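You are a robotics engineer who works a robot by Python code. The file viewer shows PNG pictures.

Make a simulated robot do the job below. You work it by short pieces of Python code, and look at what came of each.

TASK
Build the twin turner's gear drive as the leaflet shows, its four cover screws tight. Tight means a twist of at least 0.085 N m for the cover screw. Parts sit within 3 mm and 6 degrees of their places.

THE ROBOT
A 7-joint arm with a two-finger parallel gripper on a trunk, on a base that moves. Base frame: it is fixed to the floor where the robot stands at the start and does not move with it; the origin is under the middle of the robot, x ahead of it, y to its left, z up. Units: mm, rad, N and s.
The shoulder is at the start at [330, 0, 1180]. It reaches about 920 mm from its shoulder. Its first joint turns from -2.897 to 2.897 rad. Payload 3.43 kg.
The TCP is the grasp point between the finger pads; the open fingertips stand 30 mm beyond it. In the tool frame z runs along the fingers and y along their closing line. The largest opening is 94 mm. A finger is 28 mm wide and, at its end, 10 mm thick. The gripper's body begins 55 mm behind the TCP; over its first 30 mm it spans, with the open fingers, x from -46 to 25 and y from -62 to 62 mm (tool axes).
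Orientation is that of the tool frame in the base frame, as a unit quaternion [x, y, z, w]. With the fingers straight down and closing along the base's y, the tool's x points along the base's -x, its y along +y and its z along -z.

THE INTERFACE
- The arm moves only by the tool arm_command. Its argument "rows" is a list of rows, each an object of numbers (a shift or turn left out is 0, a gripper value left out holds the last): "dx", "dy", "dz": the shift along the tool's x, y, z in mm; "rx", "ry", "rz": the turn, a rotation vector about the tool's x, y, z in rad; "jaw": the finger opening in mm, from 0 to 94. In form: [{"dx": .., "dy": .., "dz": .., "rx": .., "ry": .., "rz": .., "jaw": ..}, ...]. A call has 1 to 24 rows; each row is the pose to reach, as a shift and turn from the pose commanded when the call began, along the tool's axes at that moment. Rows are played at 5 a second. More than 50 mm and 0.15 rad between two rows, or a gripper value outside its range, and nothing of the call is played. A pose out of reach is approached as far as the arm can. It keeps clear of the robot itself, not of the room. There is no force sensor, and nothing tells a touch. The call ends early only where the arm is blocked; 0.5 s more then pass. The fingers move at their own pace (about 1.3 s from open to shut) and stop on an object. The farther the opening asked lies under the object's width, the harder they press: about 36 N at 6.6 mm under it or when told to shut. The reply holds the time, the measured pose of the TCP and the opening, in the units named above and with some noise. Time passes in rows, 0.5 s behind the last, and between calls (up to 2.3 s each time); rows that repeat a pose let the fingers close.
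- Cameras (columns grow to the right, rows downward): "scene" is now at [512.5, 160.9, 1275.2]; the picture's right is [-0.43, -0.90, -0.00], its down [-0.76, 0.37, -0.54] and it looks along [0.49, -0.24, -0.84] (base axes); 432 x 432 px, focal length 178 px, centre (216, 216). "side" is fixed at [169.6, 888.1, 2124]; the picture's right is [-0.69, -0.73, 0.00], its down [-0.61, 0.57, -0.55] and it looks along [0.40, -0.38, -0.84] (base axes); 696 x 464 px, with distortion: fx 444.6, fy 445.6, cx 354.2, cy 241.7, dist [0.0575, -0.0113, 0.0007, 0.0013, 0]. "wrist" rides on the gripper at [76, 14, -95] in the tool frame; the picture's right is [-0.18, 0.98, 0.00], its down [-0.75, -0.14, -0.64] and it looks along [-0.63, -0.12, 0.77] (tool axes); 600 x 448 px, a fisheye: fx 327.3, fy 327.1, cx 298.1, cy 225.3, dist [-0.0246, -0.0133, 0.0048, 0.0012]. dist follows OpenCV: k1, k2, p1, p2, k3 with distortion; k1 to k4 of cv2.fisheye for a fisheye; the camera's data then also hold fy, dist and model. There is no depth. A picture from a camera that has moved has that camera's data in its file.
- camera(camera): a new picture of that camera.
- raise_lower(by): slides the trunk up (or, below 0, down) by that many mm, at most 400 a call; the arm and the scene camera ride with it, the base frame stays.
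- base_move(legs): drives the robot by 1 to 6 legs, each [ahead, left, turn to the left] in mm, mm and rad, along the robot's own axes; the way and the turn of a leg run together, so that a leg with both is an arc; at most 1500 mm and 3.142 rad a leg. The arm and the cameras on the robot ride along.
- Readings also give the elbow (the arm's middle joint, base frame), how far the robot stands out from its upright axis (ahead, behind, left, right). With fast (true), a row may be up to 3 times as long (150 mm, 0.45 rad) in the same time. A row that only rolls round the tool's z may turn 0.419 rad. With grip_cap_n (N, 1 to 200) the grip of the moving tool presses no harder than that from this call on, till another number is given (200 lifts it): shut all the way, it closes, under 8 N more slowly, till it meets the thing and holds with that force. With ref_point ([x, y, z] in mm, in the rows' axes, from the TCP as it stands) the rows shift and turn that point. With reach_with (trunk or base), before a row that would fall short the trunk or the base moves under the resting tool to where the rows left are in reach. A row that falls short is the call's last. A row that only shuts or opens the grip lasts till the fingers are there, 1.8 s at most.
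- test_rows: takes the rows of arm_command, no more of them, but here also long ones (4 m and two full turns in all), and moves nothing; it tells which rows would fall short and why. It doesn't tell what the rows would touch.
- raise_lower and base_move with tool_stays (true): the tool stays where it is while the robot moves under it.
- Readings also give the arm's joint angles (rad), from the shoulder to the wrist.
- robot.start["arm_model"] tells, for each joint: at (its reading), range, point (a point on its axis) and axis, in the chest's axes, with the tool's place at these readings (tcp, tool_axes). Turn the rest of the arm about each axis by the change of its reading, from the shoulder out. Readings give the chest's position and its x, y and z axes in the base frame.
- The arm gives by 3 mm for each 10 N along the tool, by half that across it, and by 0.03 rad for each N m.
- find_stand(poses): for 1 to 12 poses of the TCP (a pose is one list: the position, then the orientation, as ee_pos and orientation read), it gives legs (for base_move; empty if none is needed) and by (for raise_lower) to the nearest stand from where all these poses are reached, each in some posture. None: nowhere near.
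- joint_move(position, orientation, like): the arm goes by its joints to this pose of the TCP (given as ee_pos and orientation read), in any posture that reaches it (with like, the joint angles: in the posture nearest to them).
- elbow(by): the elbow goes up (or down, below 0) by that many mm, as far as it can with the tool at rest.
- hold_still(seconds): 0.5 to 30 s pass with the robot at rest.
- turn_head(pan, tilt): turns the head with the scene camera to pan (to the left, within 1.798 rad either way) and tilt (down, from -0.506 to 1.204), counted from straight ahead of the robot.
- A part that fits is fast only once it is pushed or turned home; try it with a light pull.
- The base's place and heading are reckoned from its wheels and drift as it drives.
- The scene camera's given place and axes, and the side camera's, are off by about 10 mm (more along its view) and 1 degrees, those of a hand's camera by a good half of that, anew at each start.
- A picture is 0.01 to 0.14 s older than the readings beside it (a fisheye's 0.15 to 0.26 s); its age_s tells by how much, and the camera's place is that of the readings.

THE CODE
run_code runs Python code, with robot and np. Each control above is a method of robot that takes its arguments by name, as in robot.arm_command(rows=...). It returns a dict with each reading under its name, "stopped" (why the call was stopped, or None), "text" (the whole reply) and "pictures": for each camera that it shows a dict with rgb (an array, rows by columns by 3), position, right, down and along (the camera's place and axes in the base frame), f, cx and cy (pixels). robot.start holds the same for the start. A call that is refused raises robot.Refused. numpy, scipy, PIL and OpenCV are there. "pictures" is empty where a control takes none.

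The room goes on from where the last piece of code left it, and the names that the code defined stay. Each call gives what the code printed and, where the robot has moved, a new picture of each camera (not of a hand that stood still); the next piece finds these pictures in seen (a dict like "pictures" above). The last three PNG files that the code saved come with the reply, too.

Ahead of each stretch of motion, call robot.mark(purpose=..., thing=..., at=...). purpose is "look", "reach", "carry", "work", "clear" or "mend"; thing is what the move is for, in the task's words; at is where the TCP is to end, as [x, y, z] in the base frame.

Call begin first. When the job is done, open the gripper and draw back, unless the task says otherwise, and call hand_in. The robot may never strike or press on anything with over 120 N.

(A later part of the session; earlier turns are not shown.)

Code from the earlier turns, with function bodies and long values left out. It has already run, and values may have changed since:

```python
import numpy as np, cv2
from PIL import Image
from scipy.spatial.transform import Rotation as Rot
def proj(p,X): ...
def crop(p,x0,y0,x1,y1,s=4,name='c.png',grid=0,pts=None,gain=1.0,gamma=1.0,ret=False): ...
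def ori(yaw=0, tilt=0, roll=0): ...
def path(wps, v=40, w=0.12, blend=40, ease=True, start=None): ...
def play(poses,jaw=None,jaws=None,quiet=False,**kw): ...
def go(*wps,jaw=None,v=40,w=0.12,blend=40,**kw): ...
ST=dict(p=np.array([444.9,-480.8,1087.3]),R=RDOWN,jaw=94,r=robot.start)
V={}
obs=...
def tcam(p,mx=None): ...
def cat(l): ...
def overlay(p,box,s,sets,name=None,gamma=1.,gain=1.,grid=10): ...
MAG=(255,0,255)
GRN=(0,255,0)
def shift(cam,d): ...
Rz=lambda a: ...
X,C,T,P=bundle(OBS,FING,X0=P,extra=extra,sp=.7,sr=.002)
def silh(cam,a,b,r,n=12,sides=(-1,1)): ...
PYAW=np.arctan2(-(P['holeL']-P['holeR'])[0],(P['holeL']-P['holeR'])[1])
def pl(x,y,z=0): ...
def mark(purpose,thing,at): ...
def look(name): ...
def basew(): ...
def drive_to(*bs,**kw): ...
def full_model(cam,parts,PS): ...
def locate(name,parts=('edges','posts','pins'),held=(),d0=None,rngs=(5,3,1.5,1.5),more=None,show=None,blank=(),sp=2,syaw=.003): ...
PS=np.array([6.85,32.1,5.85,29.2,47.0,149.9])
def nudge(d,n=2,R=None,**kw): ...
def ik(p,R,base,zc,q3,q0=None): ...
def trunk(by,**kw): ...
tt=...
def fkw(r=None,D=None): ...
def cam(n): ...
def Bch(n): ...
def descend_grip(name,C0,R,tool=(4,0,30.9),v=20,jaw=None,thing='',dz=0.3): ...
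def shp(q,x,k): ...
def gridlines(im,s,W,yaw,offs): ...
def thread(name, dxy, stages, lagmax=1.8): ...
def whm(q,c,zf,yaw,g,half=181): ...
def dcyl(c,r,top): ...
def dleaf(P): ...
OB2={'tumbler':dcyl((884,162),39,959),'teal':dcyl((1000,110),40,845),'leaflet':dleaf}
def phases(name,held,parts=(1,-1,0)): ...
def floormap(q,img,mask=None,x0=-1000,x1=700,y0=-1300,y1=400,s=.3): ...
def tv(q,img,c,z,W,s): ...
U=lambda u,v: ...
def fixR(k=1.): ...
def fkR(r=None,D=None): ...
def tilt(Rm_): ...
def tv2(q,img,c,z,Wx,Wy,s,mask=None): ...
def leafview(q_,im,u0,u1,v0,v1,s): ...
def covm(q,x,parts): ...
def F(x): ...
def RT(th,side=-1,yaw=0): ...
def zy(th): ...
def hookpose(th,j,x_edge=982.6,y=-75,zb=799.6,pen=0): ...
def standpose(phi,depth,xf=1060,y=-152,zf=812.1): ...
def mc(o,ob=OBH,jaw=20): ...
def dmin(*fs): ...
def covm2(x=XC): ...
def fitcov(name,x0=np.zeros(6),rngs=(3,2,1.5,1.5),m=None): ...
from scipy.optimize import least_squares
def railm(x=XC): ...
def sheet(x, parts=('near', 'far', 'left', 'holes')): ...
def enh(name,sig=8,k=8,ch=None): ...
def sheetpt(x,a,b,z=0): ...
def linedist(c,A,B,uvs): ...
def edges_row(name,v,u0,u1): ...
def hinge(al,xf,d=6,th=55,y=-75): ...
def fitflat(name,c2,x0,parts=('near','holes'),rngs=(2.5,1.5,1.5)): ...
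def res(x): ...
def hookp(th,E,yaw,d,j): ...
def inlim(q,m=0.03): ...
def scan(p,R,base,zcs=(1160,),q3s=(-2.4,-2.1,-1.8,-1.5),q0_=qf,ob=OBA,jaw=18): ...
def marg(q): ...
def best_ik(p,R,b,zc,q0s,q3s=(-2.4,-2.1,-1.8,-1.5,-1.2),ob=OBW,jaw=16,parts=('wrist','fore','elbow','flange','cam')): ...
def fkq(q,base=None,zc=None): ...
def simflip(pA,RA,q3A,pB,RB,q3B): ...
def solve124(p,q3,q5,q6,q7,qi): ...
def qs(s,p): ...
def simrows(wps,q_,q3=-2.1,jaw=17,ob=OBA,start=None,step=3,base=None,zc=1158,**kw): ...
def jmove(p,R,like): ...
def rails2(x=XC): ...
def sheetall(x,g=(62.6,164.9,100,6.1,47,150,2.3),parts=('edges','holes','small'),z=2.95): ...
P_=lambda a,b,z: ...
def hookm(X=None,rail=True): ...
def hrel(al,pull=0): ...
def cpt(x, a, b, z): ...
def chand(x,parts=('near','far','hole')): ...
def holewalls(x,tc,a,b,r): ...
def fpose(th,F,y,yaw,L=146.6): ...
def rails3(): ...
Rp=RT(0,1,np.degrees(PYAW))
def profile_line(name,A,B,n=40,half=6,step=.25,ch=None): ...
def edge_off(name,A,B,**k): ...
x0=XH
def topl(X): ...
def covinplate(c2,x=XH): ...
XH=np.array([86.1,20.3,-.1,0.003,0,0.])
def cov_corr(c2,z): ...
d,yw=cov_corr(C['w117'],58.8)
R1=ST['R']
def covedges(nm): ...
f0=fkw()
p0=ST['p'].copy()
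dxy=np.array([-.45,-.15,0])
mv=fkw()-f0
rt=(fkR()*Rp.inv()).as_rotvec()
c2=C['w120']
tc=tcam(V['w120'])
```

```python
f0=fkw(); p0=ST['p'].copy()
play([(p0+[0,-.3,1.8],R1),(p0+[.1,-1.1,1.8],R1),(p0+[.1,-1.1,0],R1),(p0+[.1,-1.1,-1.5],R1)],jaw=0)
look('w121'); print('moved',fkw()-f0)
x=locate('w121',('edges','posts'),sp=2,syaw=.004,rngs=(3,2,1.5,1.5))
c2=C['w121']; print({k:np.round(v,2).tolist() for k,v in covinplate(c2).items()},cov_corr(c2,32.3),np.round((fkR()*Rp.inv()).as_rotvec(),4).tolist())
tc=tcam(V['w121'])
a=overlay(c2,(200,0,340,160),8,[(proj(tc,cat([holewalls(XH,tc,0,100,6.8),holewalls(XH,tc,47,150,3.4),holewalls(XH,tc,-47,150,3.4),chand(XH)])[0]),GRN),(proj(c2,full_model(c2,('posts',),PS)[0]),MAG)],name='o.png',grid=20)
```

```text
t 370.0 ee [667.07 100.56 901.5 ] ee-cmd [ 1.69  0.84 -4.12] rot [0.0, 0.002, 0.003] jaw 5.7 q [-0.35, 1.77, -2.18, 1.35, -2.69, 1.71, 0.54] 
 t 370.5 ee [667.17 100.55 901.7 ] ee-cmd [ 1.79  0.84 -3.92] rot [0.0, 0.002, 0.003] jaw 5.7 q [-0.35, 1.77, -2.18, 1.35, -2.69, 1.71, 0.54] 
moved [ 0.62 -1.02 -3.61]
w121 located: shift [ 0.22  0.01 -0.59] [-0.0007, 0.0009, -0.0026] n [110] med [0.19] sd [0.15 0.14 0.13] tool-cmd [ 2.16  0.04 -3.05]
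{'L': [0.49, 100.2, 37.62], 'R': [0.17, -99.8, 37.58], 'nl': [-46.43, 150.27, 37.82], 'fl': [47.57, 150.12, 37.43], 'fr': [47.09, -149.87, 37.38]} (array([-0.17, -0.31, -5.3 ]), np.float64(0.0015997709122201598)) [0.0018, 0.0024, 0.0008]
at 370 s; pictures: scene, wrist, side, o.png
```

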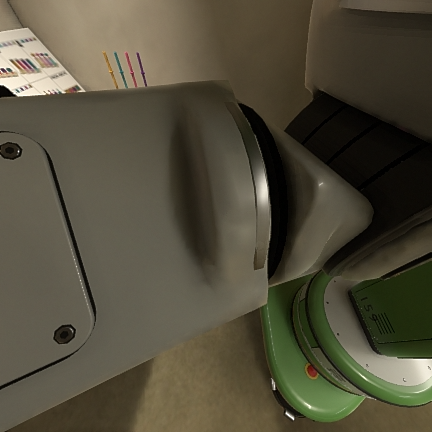

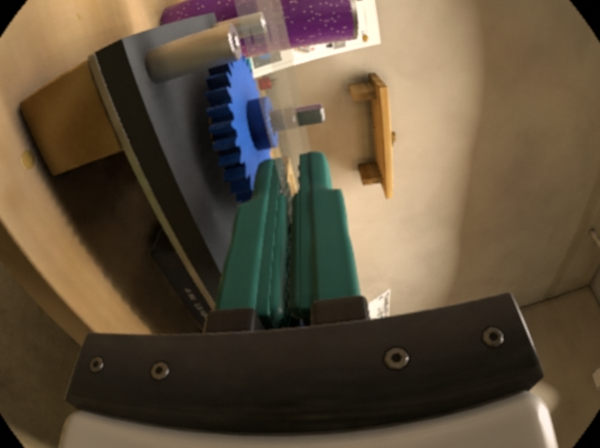

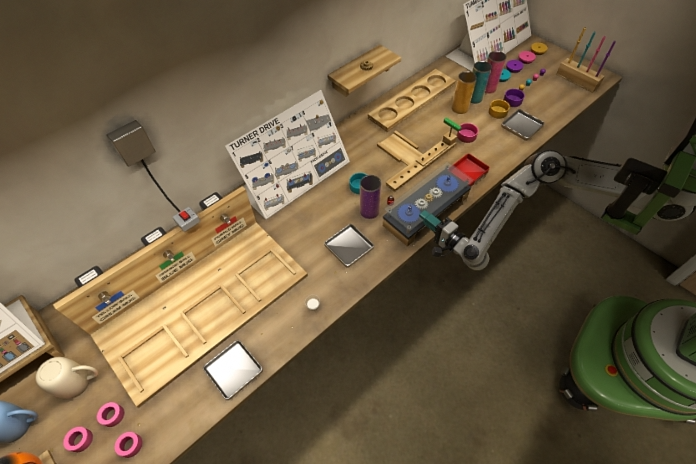

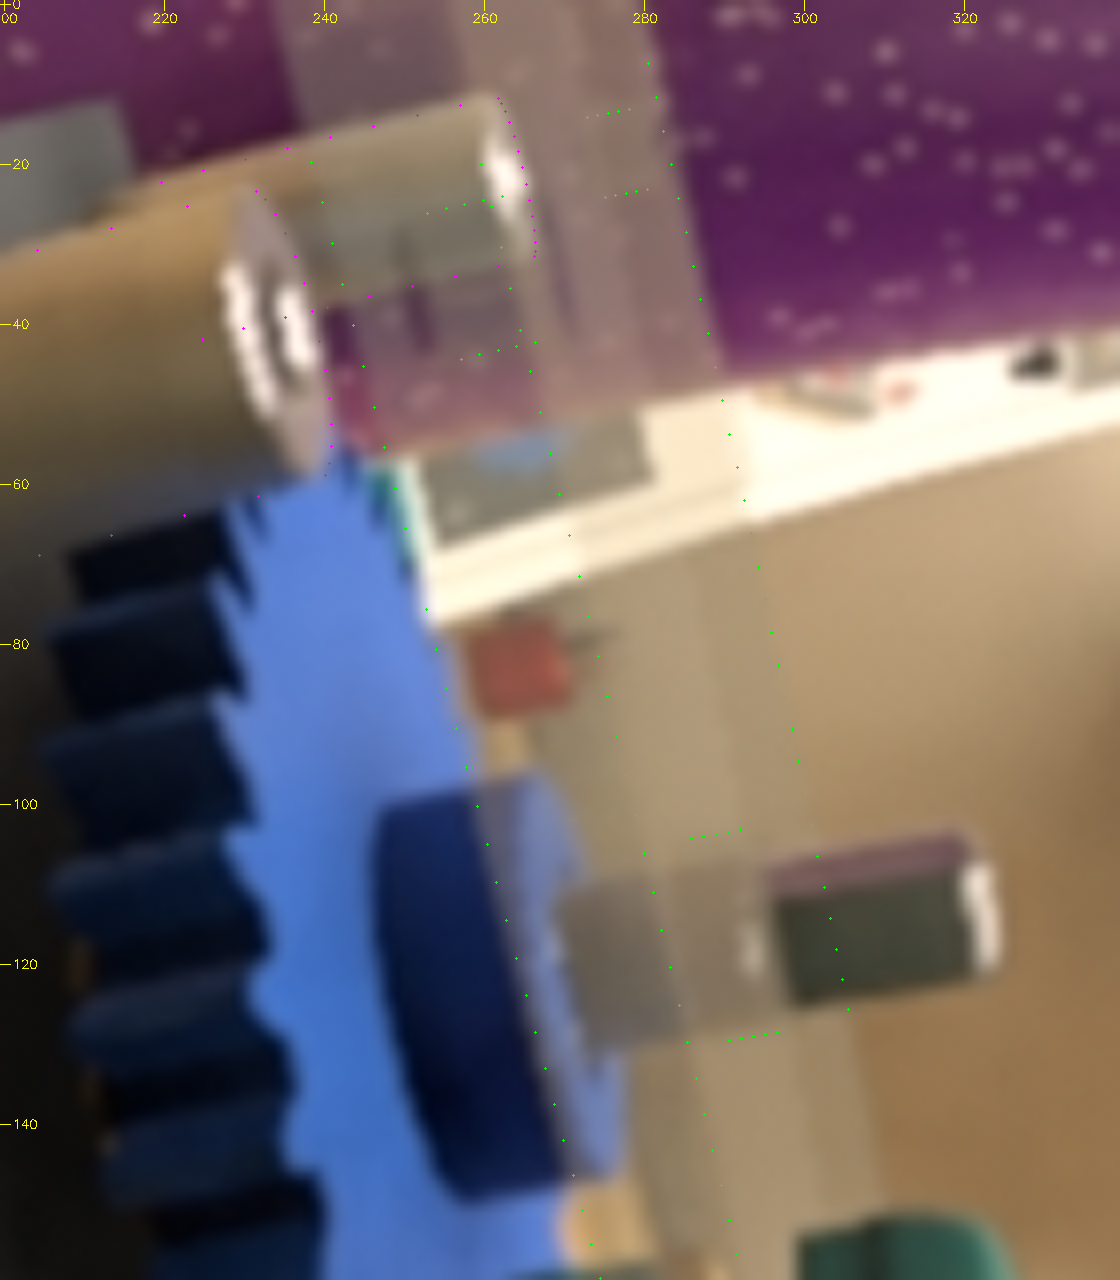

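```python
f0=fkw(); p0=ST['p'].copy(); dxy=np.array([-.3,-.25,0])
play([(p0+dxy+[0,0,-z],R1) for z in(3,5.5,7.2)],jaw=0)
look('w122'); print('moved',fkw()-f0)
x=locate('w122',('edges','posts'),sp=2,syaw=.004,rngs=(3,2,1.5,1.5))
c2=C['w122']; print({k:np.round(v,2).tolist() for k,v in covinplate(c2).items()},cov_corr(c2,32.3),np.round((fkR()*Rp.inv()).as_rotvec(),4).tolist())
tc=tcam(V['w122'])
a=overlay(c2,(200,0,340,160),8,[(proj(tc,cat([holewalls(XH,tc,0,100,6.8),holewalls(XH,tc,47,150,3.4),holewalls(XH,tc,-47,150,3.4),chand(XH)])[0]),GRN),(proj(c2,full_model(c2,('posts',),PS)[0]),MAG)],name='o.png',grid=20)
```

```text
t 371.4 ee [667.35  98.24 896.9 ] ee-cmd [ 2.26 -1.23 -1.52] rot [-0.004, -0.002, 0.003] jaw 5.7 q [-0.35, 1.76, -2.19, 1.35, -2.69, 1.71, 0.55] 
 t 372.0 ee [667.45  98.33 896.9 ] ee-cmd [ 2.37 -1.13 -1.52] rot [-0.0, -0.002, 0.003] jaw 5.7 q [-0.35, 1.76, -2.19, 1.35, -2.69, 1.71, 0.55] 
moved [-1.11 -0.42 -5.67]
w122 located: shift [-0.23  0.26 -1.1 ] [0.0012, 0.002, -0.0017] n [104] med [0.16] sd [0.14 0.14 0.12] tool-cmd [ 2.1  -1.16 -1.6 ]
{'L': [0.15, 98.78, 32.15], 'R': [-0.03, -101.22, 32.98], 'nl': [-46.8, 148.82, 31.91], 'fl': [47.2, 148.73, 31.96], 'fr': [46.92, -151.27, 33.22]} (array([ 0.18,  1.15, -0.26]), np.float64(0.0009373834589444649)) [-0.0014, -0.001, 0.0029]
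at 372 s; pictures: scene, wrist, side, o.png
```

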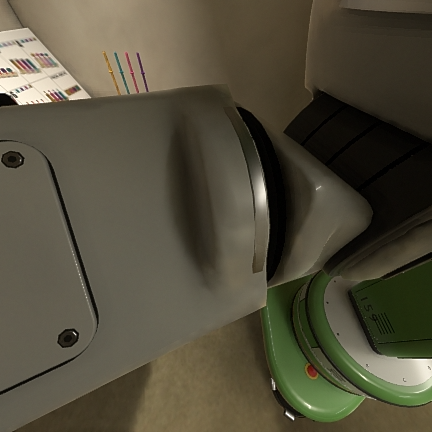

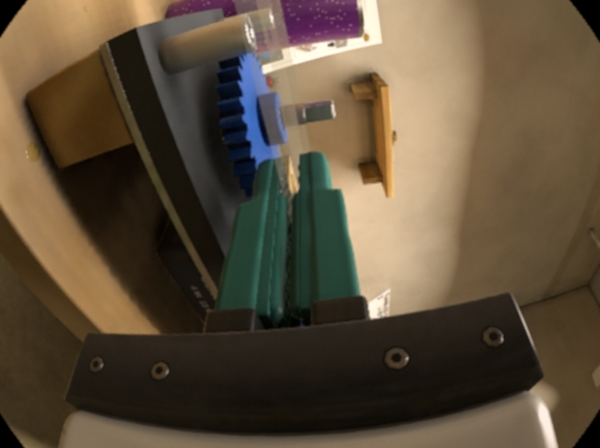

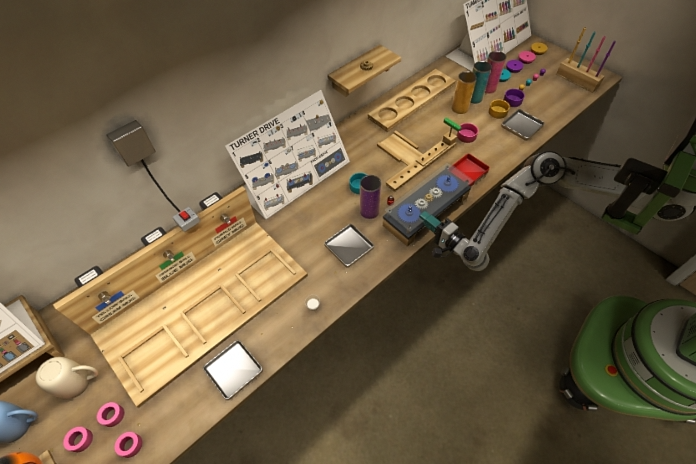

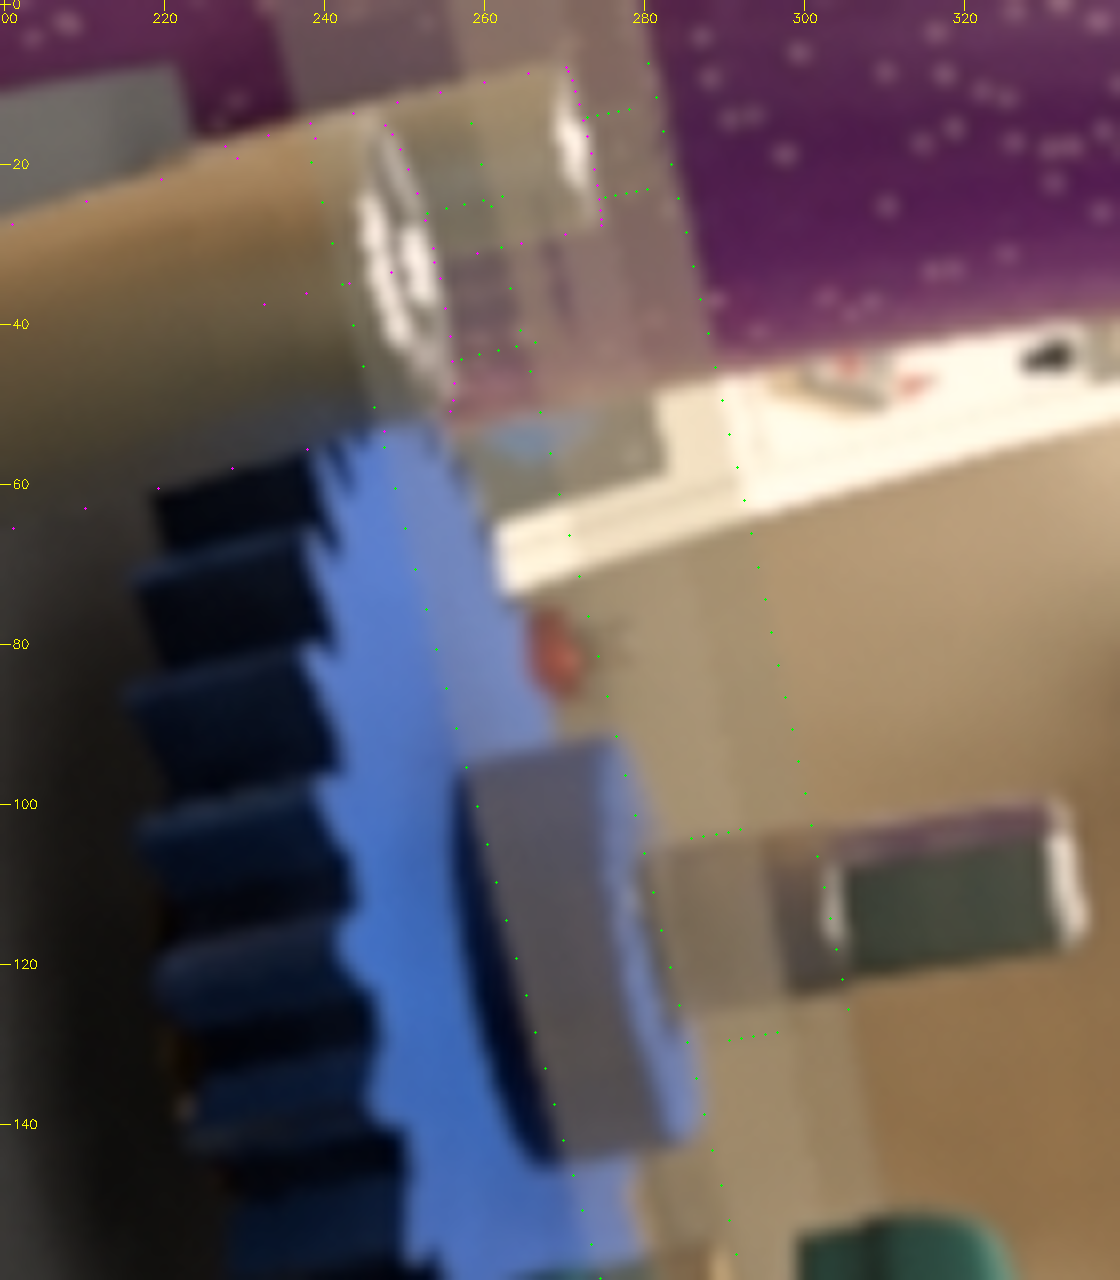

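```python
f0=fkw(); p0=ST['p'].copy()
play([(p0+[.1,1.0,1.2],R1)],jaw=0)
look('w123'); print('moved',fkw()-f0)
x=locate('w123',('edges','posts'),sp=2,syaw=.004,rngs=(3,2,1.5,1.5))
c2=C['w123']; print({k:np.round(v,2).tolist() for k,v in covinplate(c2).items()},cov_corr(c2,32.3),np.round((fkR()*Rp.inv()).as_rotvec(),4).tolist())
tc=tcam(V['w123'])
a=overlay(c2,(200,0,340,160),8,[(proj(tc,cat([holewalls(XH,tc,0,100,6.8),holewalls(XH,tc,47,150,3.4),holewalls(XH,tc,-47,150,3.4),chand(XH)])[0]),GRN),(proj(c2,full_model(c2,('posts',),PS)[0]),MAG)],name='o.png',grid=20)
```

```text
t 373.0 ee [666.37 100.5  897.9 ] ee-cmd [ 1.19  0.03 -1.72] rot [0.001, 0.001, 0.002] jaw 5.7 q [-0.35, 1.76, -2.18, 1.35, -2.69, 1.71, 0.54] 
 t 373.5 ee [666.46 100.39 898.  ] ee-cmd [ 1.28 -0.08 -1.62] rot [0.001, 0.001, 0.002] jaw 5.7 q [-0.35, 1.76, -2.18, 1.35, -2.69, 1.71, 0.54] 
moved [0.29 0.84 1.23]
w123 located: shift [-0.07  0.1  -0.77] [-0.0011, 0.0017, -0.0029] n [105] med [0.19] sd [0.15 0.15 0.12] tool-cmd [ 2.29 -0.78 -1.49]
{'L': [0.43, 100.11, 33.39], 'R': [0.05, -99.89, 33.26], 'nl': [-46.48, 150.2, 33.48], 'fl': [47.52, 150.02, 33.36], 'fr': [46.96, -149.98, 33.16]} (array([-0.11, -0.25, -1.02]), np.float64(0.001883085962406733)) [0.0014, 0.0013, 0.001]
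at 374 s; pictures: scene, wrist, side, o.png
```

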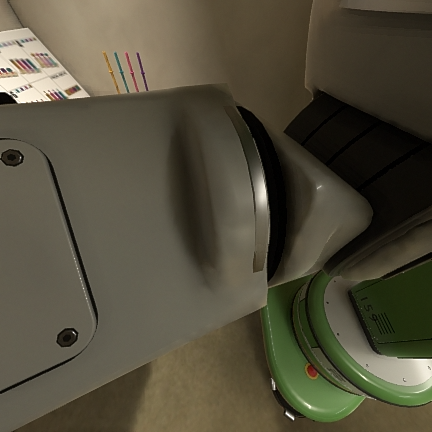

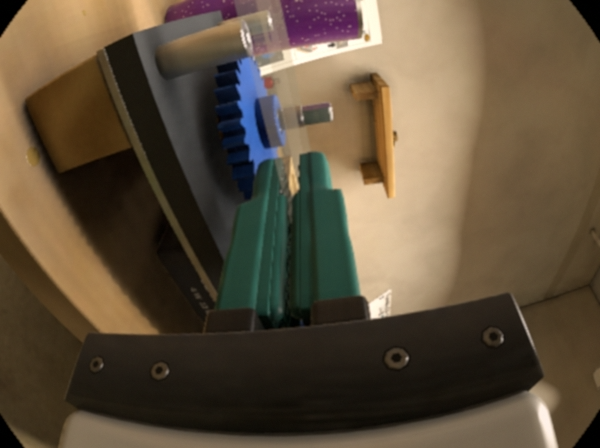

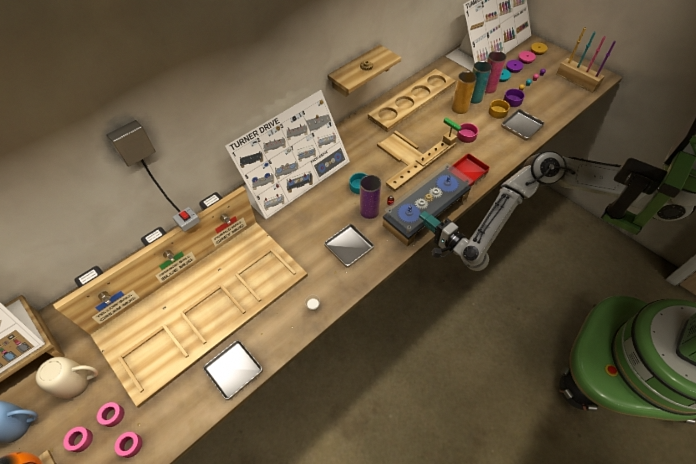

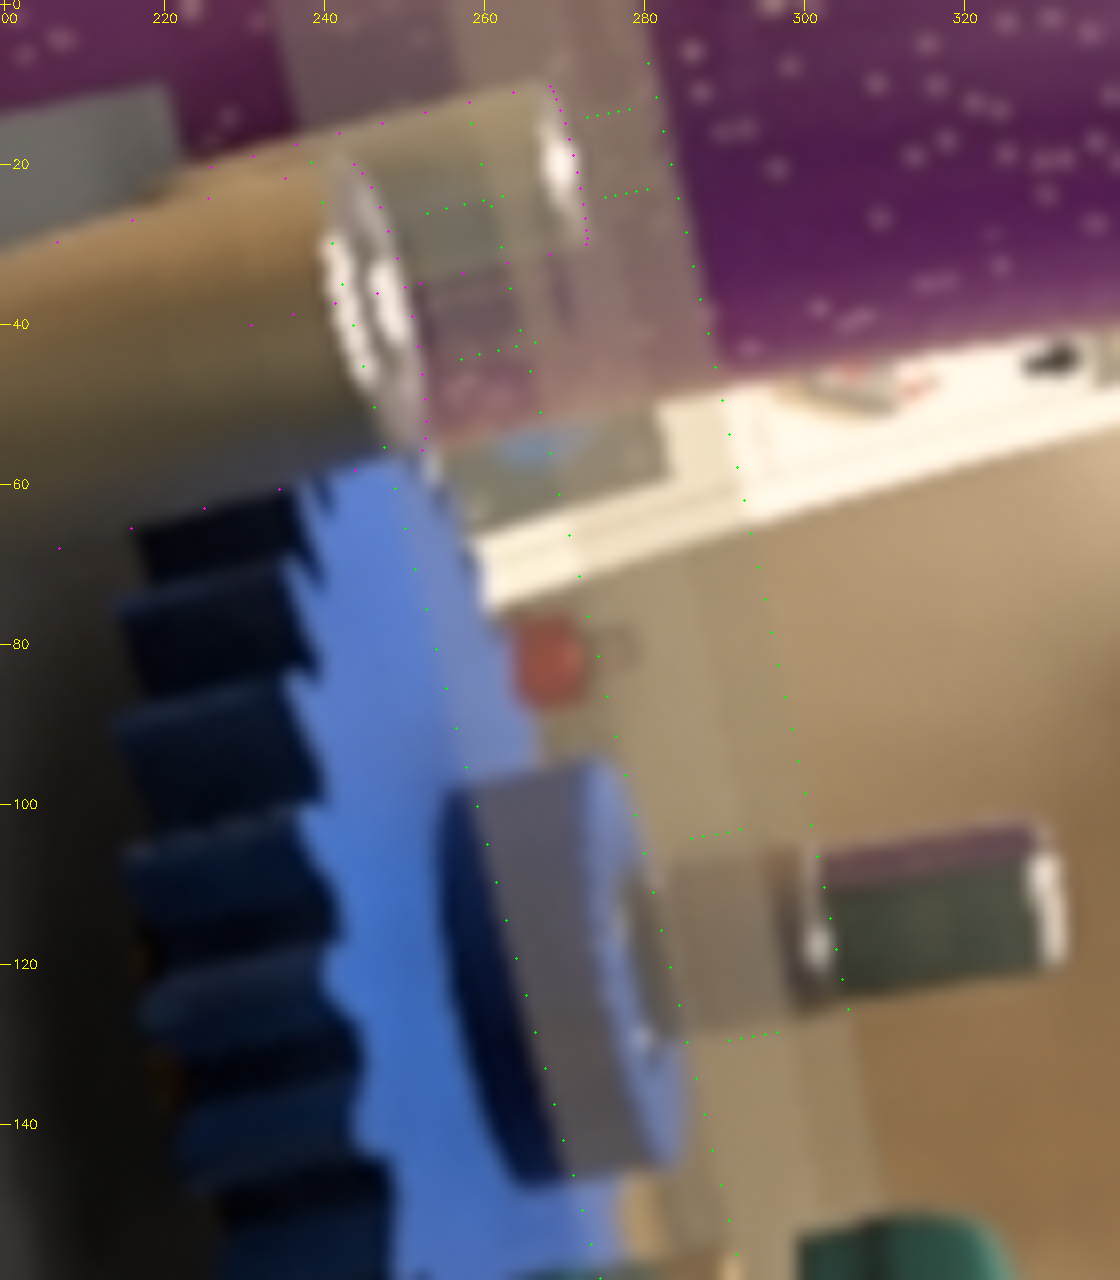

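```python
p0=ST['p'].copy(); bk=-Rz(PYAW)[:,0]
mark('clear','clear cover',fkw()+45*bk)
play([(p0,R1),(p0+6*bk,R1),(p0+16*bk,R1),(p0+30*bk,R1),(p0+42*bk+[0,0,3],R1)],jaws=[12,12,12,13,18])
look('w124')
x=locate('w124',('edges','posts'),sp=2,syaw=.004,rngs=(3,2,1.5,1.5))
c2=C['w124']; XS=np.r_[pl(0,0,35.3),0,0,PYAW]
G0=(62.6,164.9,100,6.8,47,150,3.4)
a=overlay(c2,(190,0,350,170),7,[(proj(c2,cat([sheetall(XS,G0,z=2.95),sheetall(XS,G0,z=-2.95)])[0]),GRN)],name='o.png',grid=20)
```

```text
t 375.4 ee [624.88 100.1  902.1 ] ee-cmd [ 1.7  -1.   -0.52] rot [-0.001, 0.003, 0.006] jaw 17.8 q [-0.39, 1.8, -2.2, 1.44, -2.62, 1.8, 0.59] 
 t 375.9 ee [624.61 100.52 902.3 ] ee-cmd [ 1.42 -0.59 -0.32] rot [-0.002, 0.002, 0.005] jaw 17.8 q [-0.39, 1.8, -2.2, 1.44, -2.62, 1.8, 0.59] 
w124 located: shift [ 0.14 -0.57 -1.59] [-0.0007, 0.0012, -0.0019] n [112] med [0.16] sd [0.23 0.17 0.17] tool-cmd [ 2.07 -1.46 -1.28]
at 376 s; pictures: scene, wrist, side, o.png
```

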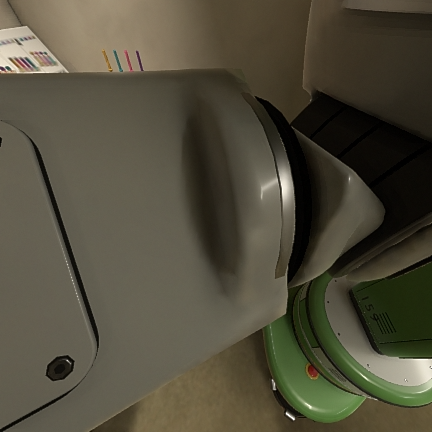

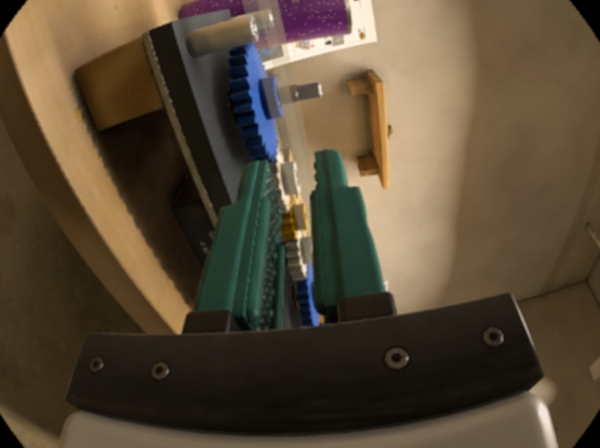

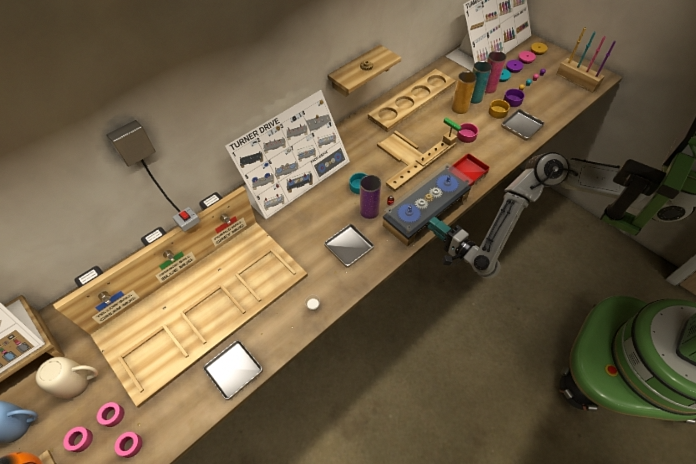

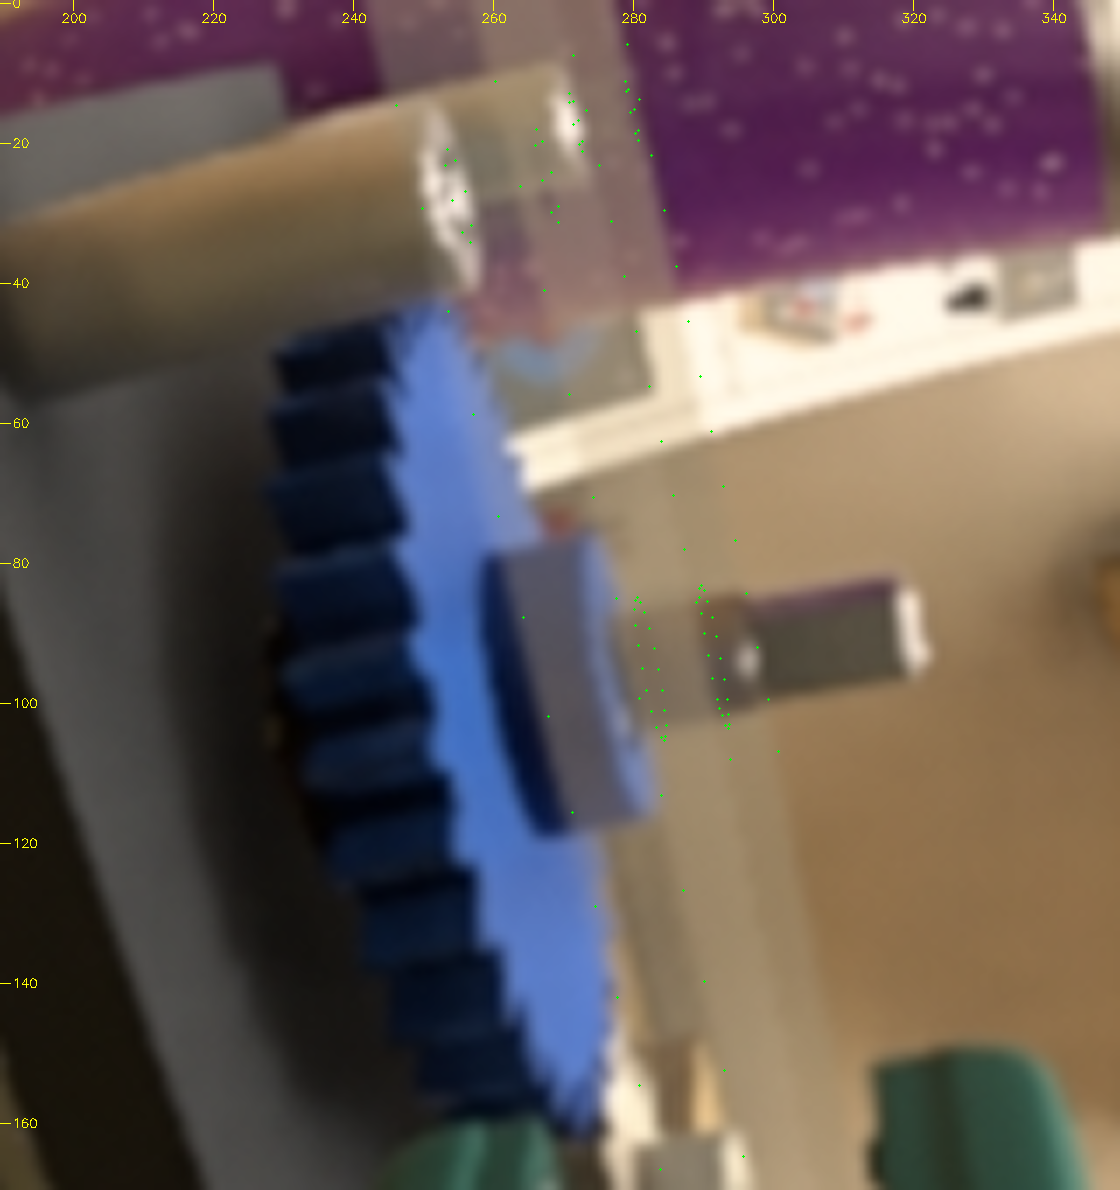

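```python
SC=[np.array([910.5,y,829.]) for y in(-155,-194,-233,-272)]
cand=[]
for n in V:
    if not n.startswith('w'): continue
    try: c=cam(n)
    except Exception: continue
    for i,s in enumerate(SC+[np.array([910,-310,900.])]):
        v=s-c['position']; uv=proj(c,[s])[0]
        if v@c['along']>0 and 10<uv[0]<590 and 10<uv[1]<300 and not(200<uv[0]<390 and uv[1]>145): cand.append((i,round(np.linalg.norm(v)),n,np.round(uv).tolist()))
for i in range(5): print(sorted([a for a in cand if a[0]==i])[:6])
ims=[]
for i in(0,3):
    for _,d,n,uv in sorted([a for a in cand if a[0]==i])[:4]:
        u,v=map(int,uv); u=int(np.clip(u,22,578)); v=int(np.clip(v,22,420)); ims.append(np.array(crop(V[n],u-22,v-22,u+22,v+22,s=8,gamma=.55,ret=True)))
Image.fromarray(np.vstack([np.hstack(ims[:4]),np.hstack(ims[4:])])).save('o.png')
```

```text
[(0, 168, 'w60', [137.0, 210.0]), (0, 168, 'w61', [138.0, 210.0]), (0, 189, 'w13', [82.0, 218.0]), (0, 202, 'w59', [174.0, 160.0]), (0, 218, 'w4', [41.0, 226.0]), (0, 218, 'w4b', [44.0, 224.0])]
[(1, 169, 'w65', [136.0, 211.0]), (1, 169, 'w66', [138.0, 209.0]), (1, 193, 'w60', [86.0, 222.0]), (1, 193, 'w61', [86.0, 223.0]), (1, 218, 'w13', [43.0, 228.0]), (1, 223, 'w59', [125.0, 174.0])]
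[(2, 194, 'w65', [85.0, 223.0]), (2, 194, 'w66', [87.0, 222.0]), (2, 222, 'w60', [48.0, 232.0]), (2, 222, 'w61', [48.0, 233.0]), (2, 248, 'w59', [85.0, 187.0]), (2, 250, 'w13', [15.0, 235.0])]
[(3, 195, 'w90', [580.0, 29.0]), (3, 223, 'w66', [49.0, 232.0]), (3, 224, 'w65', [48.0, 233.0]), (3, 254, 'w60', [20.0, 240.0]), (3, 254, 'w61', [20.0, 241.0]), (3, 276, 'w59', [55.0, 198.0])]
[(4, 379, 'w38', [126.0, 297.0]), (4, 379, 'w39', [126.0, 296.0]), (4, 379, 'w40', [126.0, 293.0]), (4, 380, 'w37', [127.0, 296.0]), (4, 380, 'w41', [126.0, 294.0]), (4, 380, 'w47', [125.0, 276.0])]
at 376 s; pictures: o.png
```

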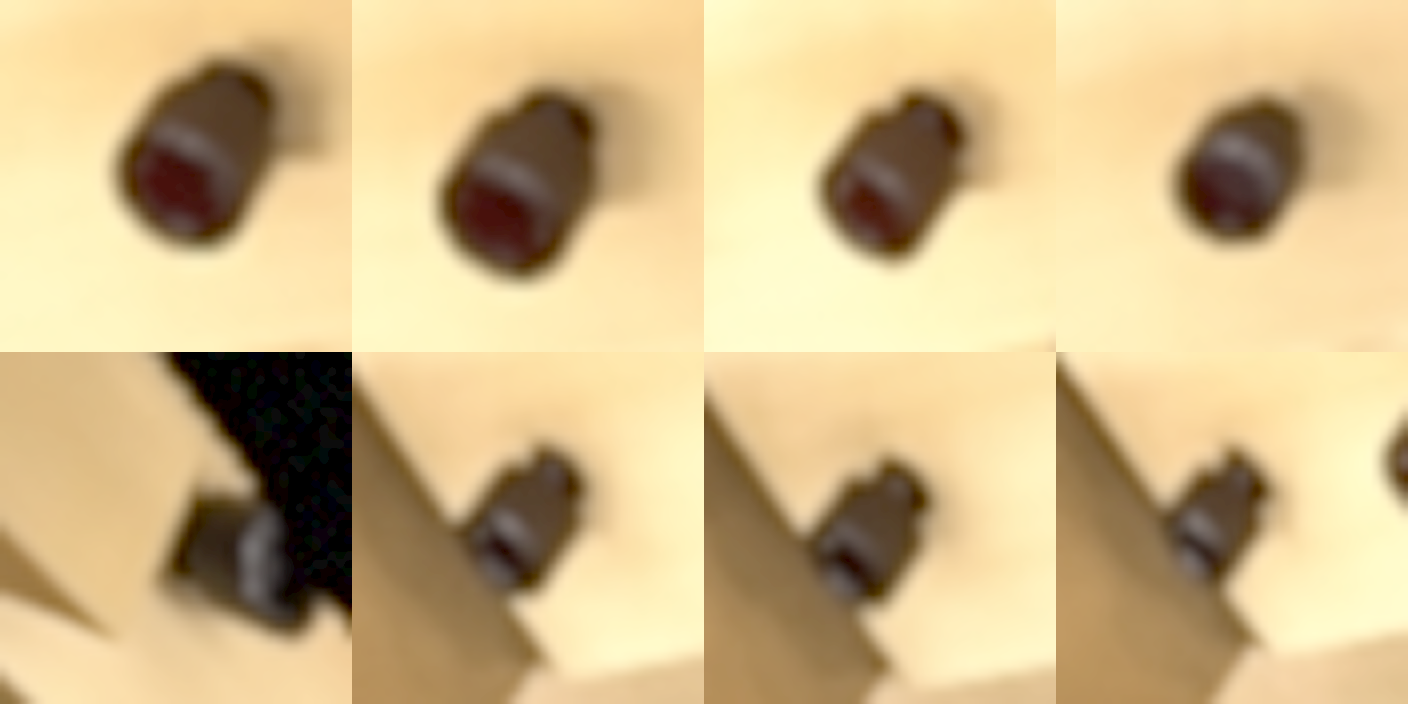

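```python
POSTS={'nl':(-47,149.9),'fl':(47,149.9),'nr':(-47,-149.9),'fr':(47,-149.9)}
print(np.round(ori(0).as_matrix(),2))
for b in([45,-354,.19],[20,-330,.19],[0,-300,.19]):
    print(b)
    for k,p in [(k,pl(*v,72)) for k,v in POSTS.items()]+[('s0',[910,-155,858]),('s3',[910,-272,858]),('key',[910,-310,935]),('c1',[859,78,850])]:
        r_=[]
        for q3 in(-2.1,-1.7,-1.3):
            o=ik(np.array(p,float),ori(0),b,1160,q3,[.5,1.7,q3,1.5,-1.3,1.4,0]); r_.append((round(marg(np.r_[o[0][:6],0]),2),round(o[1],1),np.round(o[0],2).tolist()))
        print('  ',k,max(r_))
```

```text
[[-1.  0.  0.]
 [ 0.  1.  0.]
 [ 0.  0. -1.]]
[45, -354, 0.19]
   nl (0.55, np.float64(0.0), [-0.06, 1.62, -1.7, 1.32, -1.49, 1.46, -1.58])
   fl (0.53, np.float64(0.0), [-0.07, 1.6, -1.7, 1.02, -1.48, 1.48, -1.87])
   nr (0.46, np.float64(0.0), [0.77, 1.66, -1.7, 2.1, -1.56, 1.41, -1.63])
   fr (0.52, np.float64(0.0), [0.75, 1.65, -1.7, 1.8, -1.53, 1.43, -1.9])
   s0 (0.59, np.float64(0.0), [0.64, 1.46, -1.7, 1.29, -1.64, 1.42, -2.29])
   s3 (0.58, np.float64(0.0), [0.89, 1.46, -1.7, 1.37, -1.65, 1.42, -2.46])
   key (0.54, np.float64(0.0), [0.96, 1.63, -1.7, 1.41, -1.49, 1.45, -2.52])
   c1 (0.61, np.float64(0.0), [0.1, 1.45, -1.7, 0.99, -1.6, 1.4, -2.05])
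[20, -330, 0.19]
   nl (0.54, np.float64(0.0), [0.01, 1.62, -1.7, 1.34, -1.49, 1.46, -1.63])
   fl (0.53, np.float64(0.0), [-0.02, 1.6, -1.7, 1.02, -1.48, 1.48, -1.93])
   nr (0.5, np.float64(0.0), [0.84, 1.66, -1.7, 2.06, -1.55, 1.41, -1.74])
   fr (0.52, np.float64(0.0), [0.79, 1.64, -1.7, 1.74, -1.52, 1.43, -2.01])
   s0 (0.59, np.float64(0.0), [0.65, 1.47, -1.7, 1.2, -1.62, 1.41, -2.39])
   s3 (0.59, np.float64(0.0), [0.88, 1.46, -1.7, 1.25, -1.63, 1.42, -2.56])
   key (0.55, np.float64(0.0), [0.95, 1.62, -1.7, 1.28, -1.49, 1.46, -2.62])
   c1 (0.61, np.float64(0.0), [0.14, 1.45, -1.7, 0.95, -1.59, 1.4, -2.13])
[0, -300, 0.19]
   nl (0.54, np.float64(0.0), [0.09, 1.62, -1.7, 1.39, -1.5, 1.45, -1.67])
   fl (0.53, np.float64(0.0), [0.06, 1.6, -1.7, 1.05, -1.48, 1.47, -1.97])
   nr (0.5, np.float64(0.0), [0.92, 1.66, -1.7, 2.02, -1.55, 1.42, -1.85])
   fr (0.52, np.float64(0.0), [0.84, 1.64, -1.7, 1.7, -1.52, 1.43, -2.1])
   s0 (0.6, np.float64(0.0), [0.67, 1.47, -1.7, 1.12, -1.61, 1.41, -2.49])
   s3 (0.6, np.float64(0.0), [0.88, 1.47, -1.7, 1.15, -1.61, 1.41, -2.67])
   key (0.54, np.float64(0.0), [0.94, 1.61, -1.7, 1.17, -1.48, 1.47, -2.74])
   c1 (0.61, np.float64(0.0), [0.19, 1.45, -1.7, 0.94, -1.59, 1.4, -2.19])
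at 376 s; pictures: none, as the robot has not moved
```

```python
BS=np.array([40,-348,.19]); Bn=basew(); dB=np.r_[BS[:2]-Bn[:2],0]; dyaw=BS[2]-Bn[2]; print(dB,dyaw)
P2=np.array([908,-155,975.])-dB; print(P2)
st=(ST['p']+[0,0,100],ST['R'])
W=[(np.array([660,-20,1005]),RT(45,1,8)),(np.array([695,-150,995]),ori(-55)),(P2,ori(0))]
print(np.round(RT(90,1,0).as_matrix(),2),np.round(ori(-90).as_matrix(),2))
P=path(W,start=st,w=.145,v=45,blend=60); q_=np.array(ST['r']['joint angles']); print(len(P))
for i,(p,R) in enumerate(P):
    q3=-2.2+.5*i/len(P); o=ik(p,R,Bn,1160,q3,q_); q_=o[0]
    if i%2==0 or i==len(P)-1: print(i,np.round(p),np.round(q_,2).tolist(),'%.1f'%o[1],mc(o,OB2,18))
```

```text
[196.8   80.11   0.  ] 0.0076209015216675835
[ 711.2  -235.11  975.  ]
[[ 0.  1.  0.]
 [ 1.  0.  0.]
 [ 0.  0. -1.]] [[-0.  1.  0.]
 [ 1.  0.  0.]
 [ 0.  0. -1.]]
21
0 [ 627.   88. 1003.] [-0.35, 1.85, -2.2, 1.5, -2.55, 1.74, 0.6] 0.0 (87, 'plate', 'finger')
2 [ 640.   45. 1004.] [-0.17, 1.98, -2.15, 1.65, -2.33, 1.48, 0.55] 0.0 (80, 'plate', 'finger')
4 [ 653.    1. 1004.] [0.02, 2.08, -2.1, 1.69, -2.08, 1.19, 0.37] 0.0 (75, 'plate', 'finger')
6 [ 665.  -41. 1003.] [0.21, 2.1, -2.06, 1.66, -1.77, 0.98, -0.04] 0.0 (71, 'plate', 'finger')
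8 [ 677.  -82. 1000.] [0.36, 2.05, -2.01, 1.56, -1.45, 0.97, -0.57] 0.0 (64, 'shR', 'finger')
10 [ 688. -123.  997.] [0.43, 1.95, -1.96, 1.41, -1.23, 1.15, -1.03] 0.0 (57, 'shR', 'finger')
12 [ 696. -158.  992.] [0.46, 1.87, -1.91, 1.29, -1.18, 1.34, -1.36] 0.0 (66, 'plate', 'finger')
14 [ 701. -184.  987.] [0.52, 1.84, -1.87, 1.31, -1.23, 1.37, -1.67] 0.0 (61, 'plate', 'finger')
16 [ 706. -209.  981.] [0.58, 1.8, -1.82, 1.32, -1.29, 1.39, -1.98] 0.0 (63, 'plate', 'finger')
18 [ 710. -231.  976.] [0.63, 1.75, -1.77, 1.33, -1.34, 1.42, -2.25] 0.0 (75, 'plate', 'finger')
20 [ 711. -235.  975.] [0.64, 1.72, -1.72, 1.32, -1.39, 1.46, -2.3] 0.0 (78, 'plate', 'finger')
at 376 s; pictures: none, as the robot has not moved
```

```python
mark('reach','cover screw',[910,-155,858])
trunk(100)
go(*W,w=.145,v=45,blend=60,jaw=18)
drive_to(BS)
look('w125')
c=cam('w125'); a=overlay(c,(0,0,600,330),2.4,[(proj(c,SC),MAG),(proj(c,rails2()[0]),GRN)],name='o.png',grid=40)
```

```text
t 377.7 ee [ 623.49  100.18 1000.5 ] ee-cmd [ 0.3  -0.92 -1.12] rot [-0.002, 0.002, 0.005] jaw 17.8 q [-0.39, 1.81, -2.2, 1.44, -2.62, 1.8, 0.59] 
 t 382.6 ee [ 713.27 -235.13  974.2 ] ee-cmd [ 2.07 -0.02 -0.8 ] rot [0.004, 0.002, 0.0] jaw 17.8 q [0.64, 1.72, -1.73, 1.31, -1.38, 1.46, -2.31] 
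 t 385.0 ee [ 911.16 -145.5   974.2 ] ee-cmd [ 1.25  0.04 -0.8 ] rot [0.002, 0.002, 0.002] jaw 17.8 q [0.64, 1.72, -1.73, 1.31, -1.39, 1.46, -2.31] 
   base [  44.05 -348.26    0.19]
 t 385.5 ee [ 911.27 -145.41  974.  ] ee-cmd [ 1.36  0.13 -1.  ] rot [0.004, 0.002, 0.002] jaw 17.8 q [0.64, 1.72, -1.73, 1.31, -1.39, 1.46, -2.31]
at 386 s; pictures: scene, wrist, side, o.png
```

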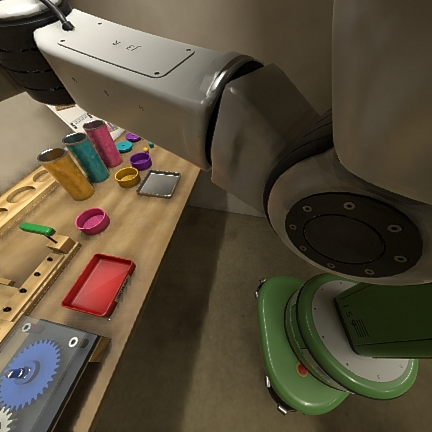

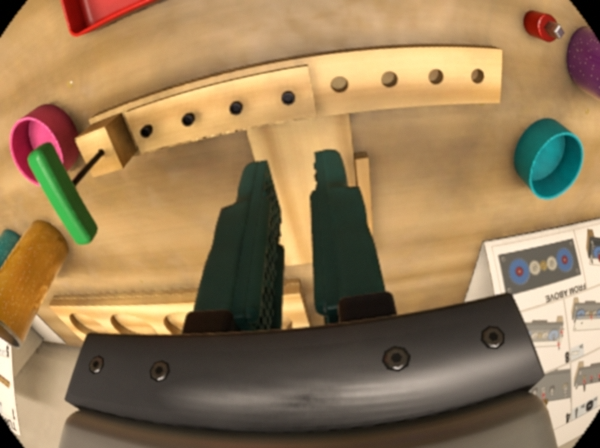

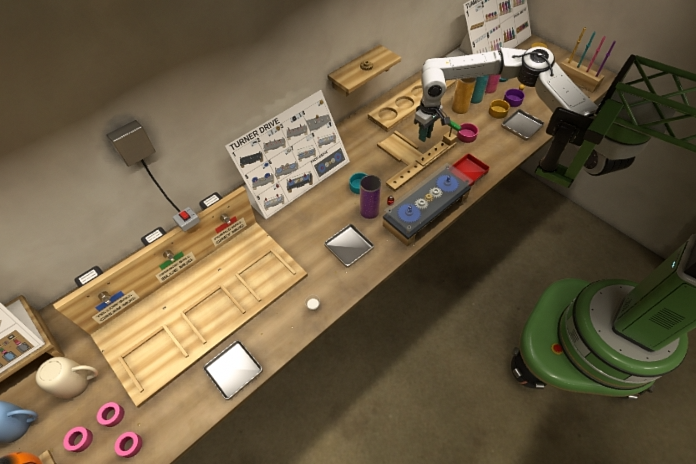

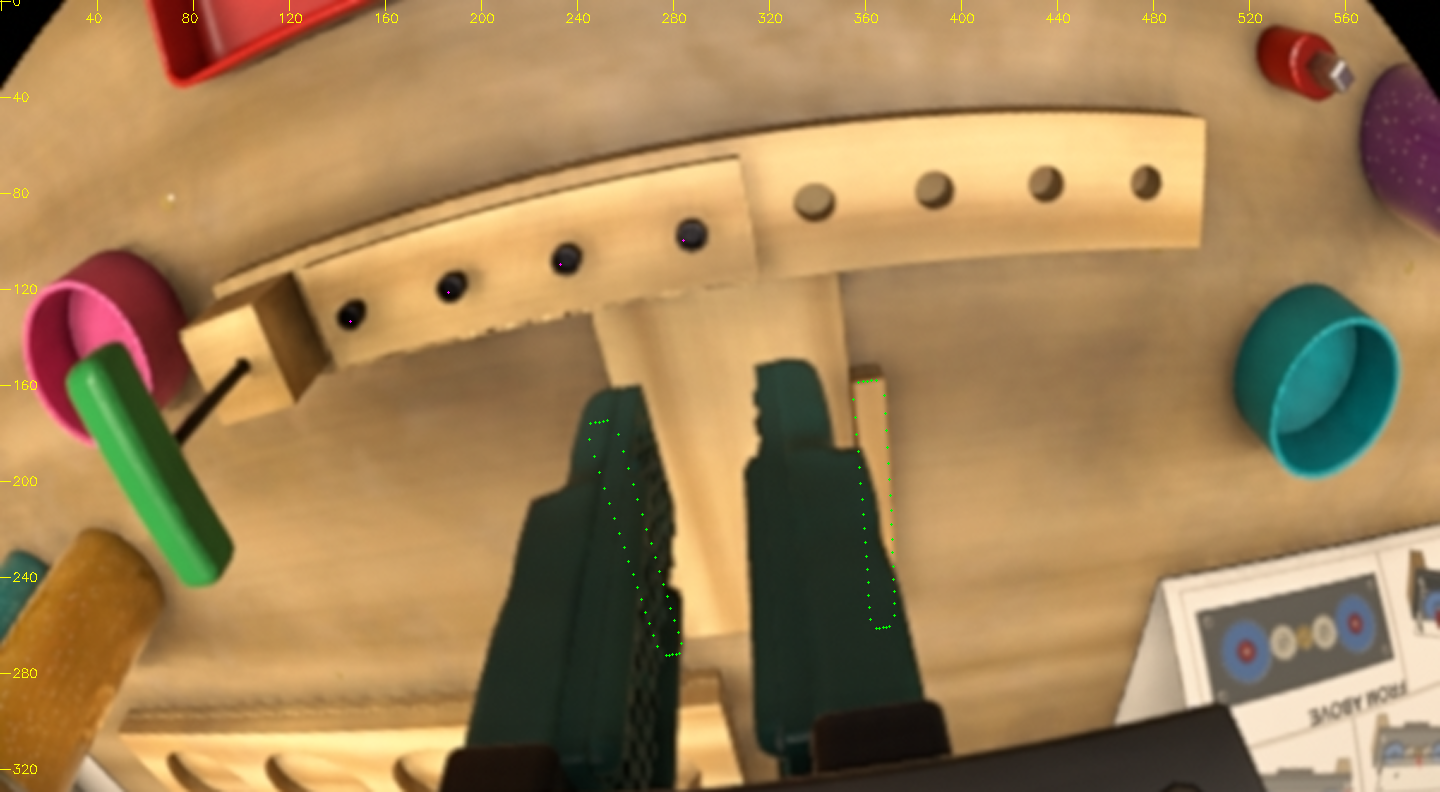

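```python
from scipy.spatial import ConvexHull
def cyl_outline(c,p0,p1,r,n=40):
    # outline points (3D) and tangents of a short cylinder as seen from camera c
    ax=(p1-p0)/np.linalg.norm(p1-p0); v=c['position']-(p0+p1)/2; h=v@ax; v=v-ax*h; D=np.linalg.norm(v); v/=D; w=np.cross(ax,v)
    a=np.arccos(min(r/D,1)); X=[];T=[]
    for t in np.linspace(a+.25,2*np.pi-a-.25,n//3): X.append(p1+r*(np.cos(t)*v+np.sin(t)*w)); T.append(-np.sin(t)*v+np.cos(t)*w)
    for t in np.linspace(-a+.25,a-.25,n//3): X.append(p0+r*(np.cos(t)*v+np.sin(t)*w)); T.append(-np.sin(t)*v+np.cos(t)*w)
    for s in(-1,1):
        for u in np.linspace(.2,.8,n//8): X.append(p0+(p1-p0)*u+r*(np.cos(a)*v+s*np.sin(a)*w)); T.append(ax)
    return np.array(X),np.array(T)
def blob(name,uv,R=16,thr=.5):
    g=V[name]['f32'].mean(2); u,v=int(uv[0]),int(uv[1]); u0,v0=max(u-R,0),max(v-R,0); sub=g[v0:v+R+1,u0:u+R+1]; S=6
    big=cv2.resize(sub,None,fx=S,fy=S,interpolation=cv2.INTER_CUBIC); lo,hi=np.percentile(big,3),np.percentile(big,65)
    m=(big<lo+(hi-lo)*thr).astype(np.uint8); cs_,_=cv2.findContours(m,cv2.RETR_EXTERNAL,cv2.CHAIN_APPROX_NONE)
    ct=np.array([(uv[0]-u0+.5)*S,(uv[1]-v0+.5)*S]); cs_=[k for k in cs_ if len(k)>40]; k=min(cs_,key=lambda k:np.linalg.norm(k[:,0].mean(0)-ct))
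    P=(k[:,0]+.5)/S-.5+[u0,v0]; return P[::max(len(P)//40,1)]
from matplotlib.path import Path as MP
def hull_sd(P2,Q):
    h=ConvexHull(P2); return (Q@h.equations[:,:2].T+h.equations[:,2]).max(1)
tt=np.linspace(0,2*np.pi,36,endpoint=False); ringxy=np.c_[np.cos(tt),np.sin(tt),0*tt]
def screw_sd(c,top,Q,rh,hh,rs,ls,ax=np.array([0,0,1.]),ch=.5):
    Rr=ringxy if ax[2]>.99999 else Rot.align_vectors([ax],[[0,0,1]])[0].apply(ringxy)
    H=np.vstack([top+Rr*(rh-ch),top-ch*ax+Rr*rh,top-hh*ax+Rr*rh]); S=np.vstack([top-hh*ax+Rr*rs,top-(hh+ls)*ax+Rr*rs])
    return np.minimum(hull_sd(proj(c,H),Q),hull_sd(proj(c,S),Q))
obs=[]
for n,ids in(('w125',(0,1,2,3)),('w60',(0,1,2)),('w61',(0,1,2)),('w65',(0,1,2)),('w66',(0,1,2)),('w13',(0,1)),('w112',(0,))):
    c=cam(n)
    for i in ids:
        try: obs.append((n,i,blob(n,proj(c,[SC[i]])[0])))
        except Exception as e: print(n,i,e)
NM=sorted(set(o[0] for o in obs))
def res(x):
    r=[]
    for n,i,Q in obs:
        k=NM.index(n); c=shift(cam(n),np.r_[x[13+3*k:16+3*k],0,0,0]); r.append(screw_sd(c,np.array([x[2*i],x[2*i+1],x[8]]),Q,x[9],x[10],x[11],x[12])/.4)
    return np.concatenate(r+[x[13:]/1.2])
x0=np.r_[np.array(SC)[:,:2].ravel(),832,4.7,7,2.8,3,np.zeros(3*len(NM))]
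s=least_squares(res,x0,loss='soft_l1'); xs_=s.x; print(np.round(xs_[:13],2),np.median(np.abs(s.fun))*.4); print({n:np.round(xs_[13+3*k:16+3*k],1).tolist() for k,n in enumerate(NM)})
```

```text
Traceback (most recent call last):
  File "code250", line 17, in <module>
    from matplotlib.path import Path as MP
ModuleNotFoundError: No module named 'matplotlib'
at 386 s; pictures: none, as the robot has not moved
```

```python
def hull_sd(P2,Q):
    h=ConvexHull(P2); return (Q@h.equations[:,:2].T+h.equations[:,2]).max(1)
tt=np.linspace(0,2*np.pi,36,endpoint=False); ringxy=np.c_[np.cos(tt),np.sin(tt),0*tt]
def screw_sd(c,top,Q,rh,hh,rs,ls,ax=np.array([0,0,1.]),ch=.5):
    Rr=ringxy if ax[2]>.99999 else Rot.align_vectors([ax],[[0,0,1]])[0].apply(ringxy)
    H=np.vstack([top+Rr*(rh-ch),top-ch*ax+Rr*rh,top-hh*ax+Rr*rh]); S=np.vstack([top-hh*ax+Rr*rs,top-(hh+ls)*ax+Rr*rs])
    return np.minimum(hull_sd(proj(c,H),Q),hull_sd(proj(c,S),Q))
obs=[]
for n,ids in(('w125',(0,1,2,3)),('w60',(0,1,2)),('w61',(0,1,2)),('w65',(0,1,2)),('w66',(0,1,2)),('w13',(0,1)),('w112',(0,))):
    c=cam(n)
    for i in ids:
        try: obs.append((n,i,blob(n,proj(c,[SC[i]])[0])))
        except Exception as e: print(n,i,e)
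NM=sorted(set(o[0] for o in obs)); CM={n:cam(n) for n in NM}
def res(x):
    r=[]
    for n,i,Q in obs:
        k=NM.index(n); c=shift(CM[n],np.r_[x[13+3*k:16+3*k],0,0,0]); r.append(screw_sd(c,np.array([x[2*i],x[2*i+1],x[8]]),Q,x[9],x[10],x[11],x[12])/.4)
    return np.concatenate(r+[x[13:]/1.2])
x0=np.r_[np.array(SC)[:,:2].ravel(),832,4.7,7,2.8,3,np.zeros(3*len(NM))]
s=least_squares(res,x0,loss='soft_l1',max_nfev=40); xs_=s.x; print(np.round(xs_[:13],2),np.median(np.abs(s.fun))*.4); print({n:np.round(xs_[13+3*k:16+3*k],1).tolist() for k,n in enumerate(NM)})
```

```text
[ 908.48 -151.89  908.36 -190.57  908.21 -229.18  907.94 -268.13  835.95    4.43    6.7     3.57    3.1 ] 0.23798667584185296
{'w112': [-0.2, 1.9, 0.8], 'w125': [0.8, -0.3, -1.7], 'w13': [-0.9, -0.4, 1.0], 'w60': [0.2, -0.7, 1.2], 'w61': [0.0, 0.5, -0.5], 'w65': [-0.2, -0.0, -0.9], 'w66': [0.2, -0.2, -0.1]}
at 386 s; pictures: none, as the robot has not moved
```

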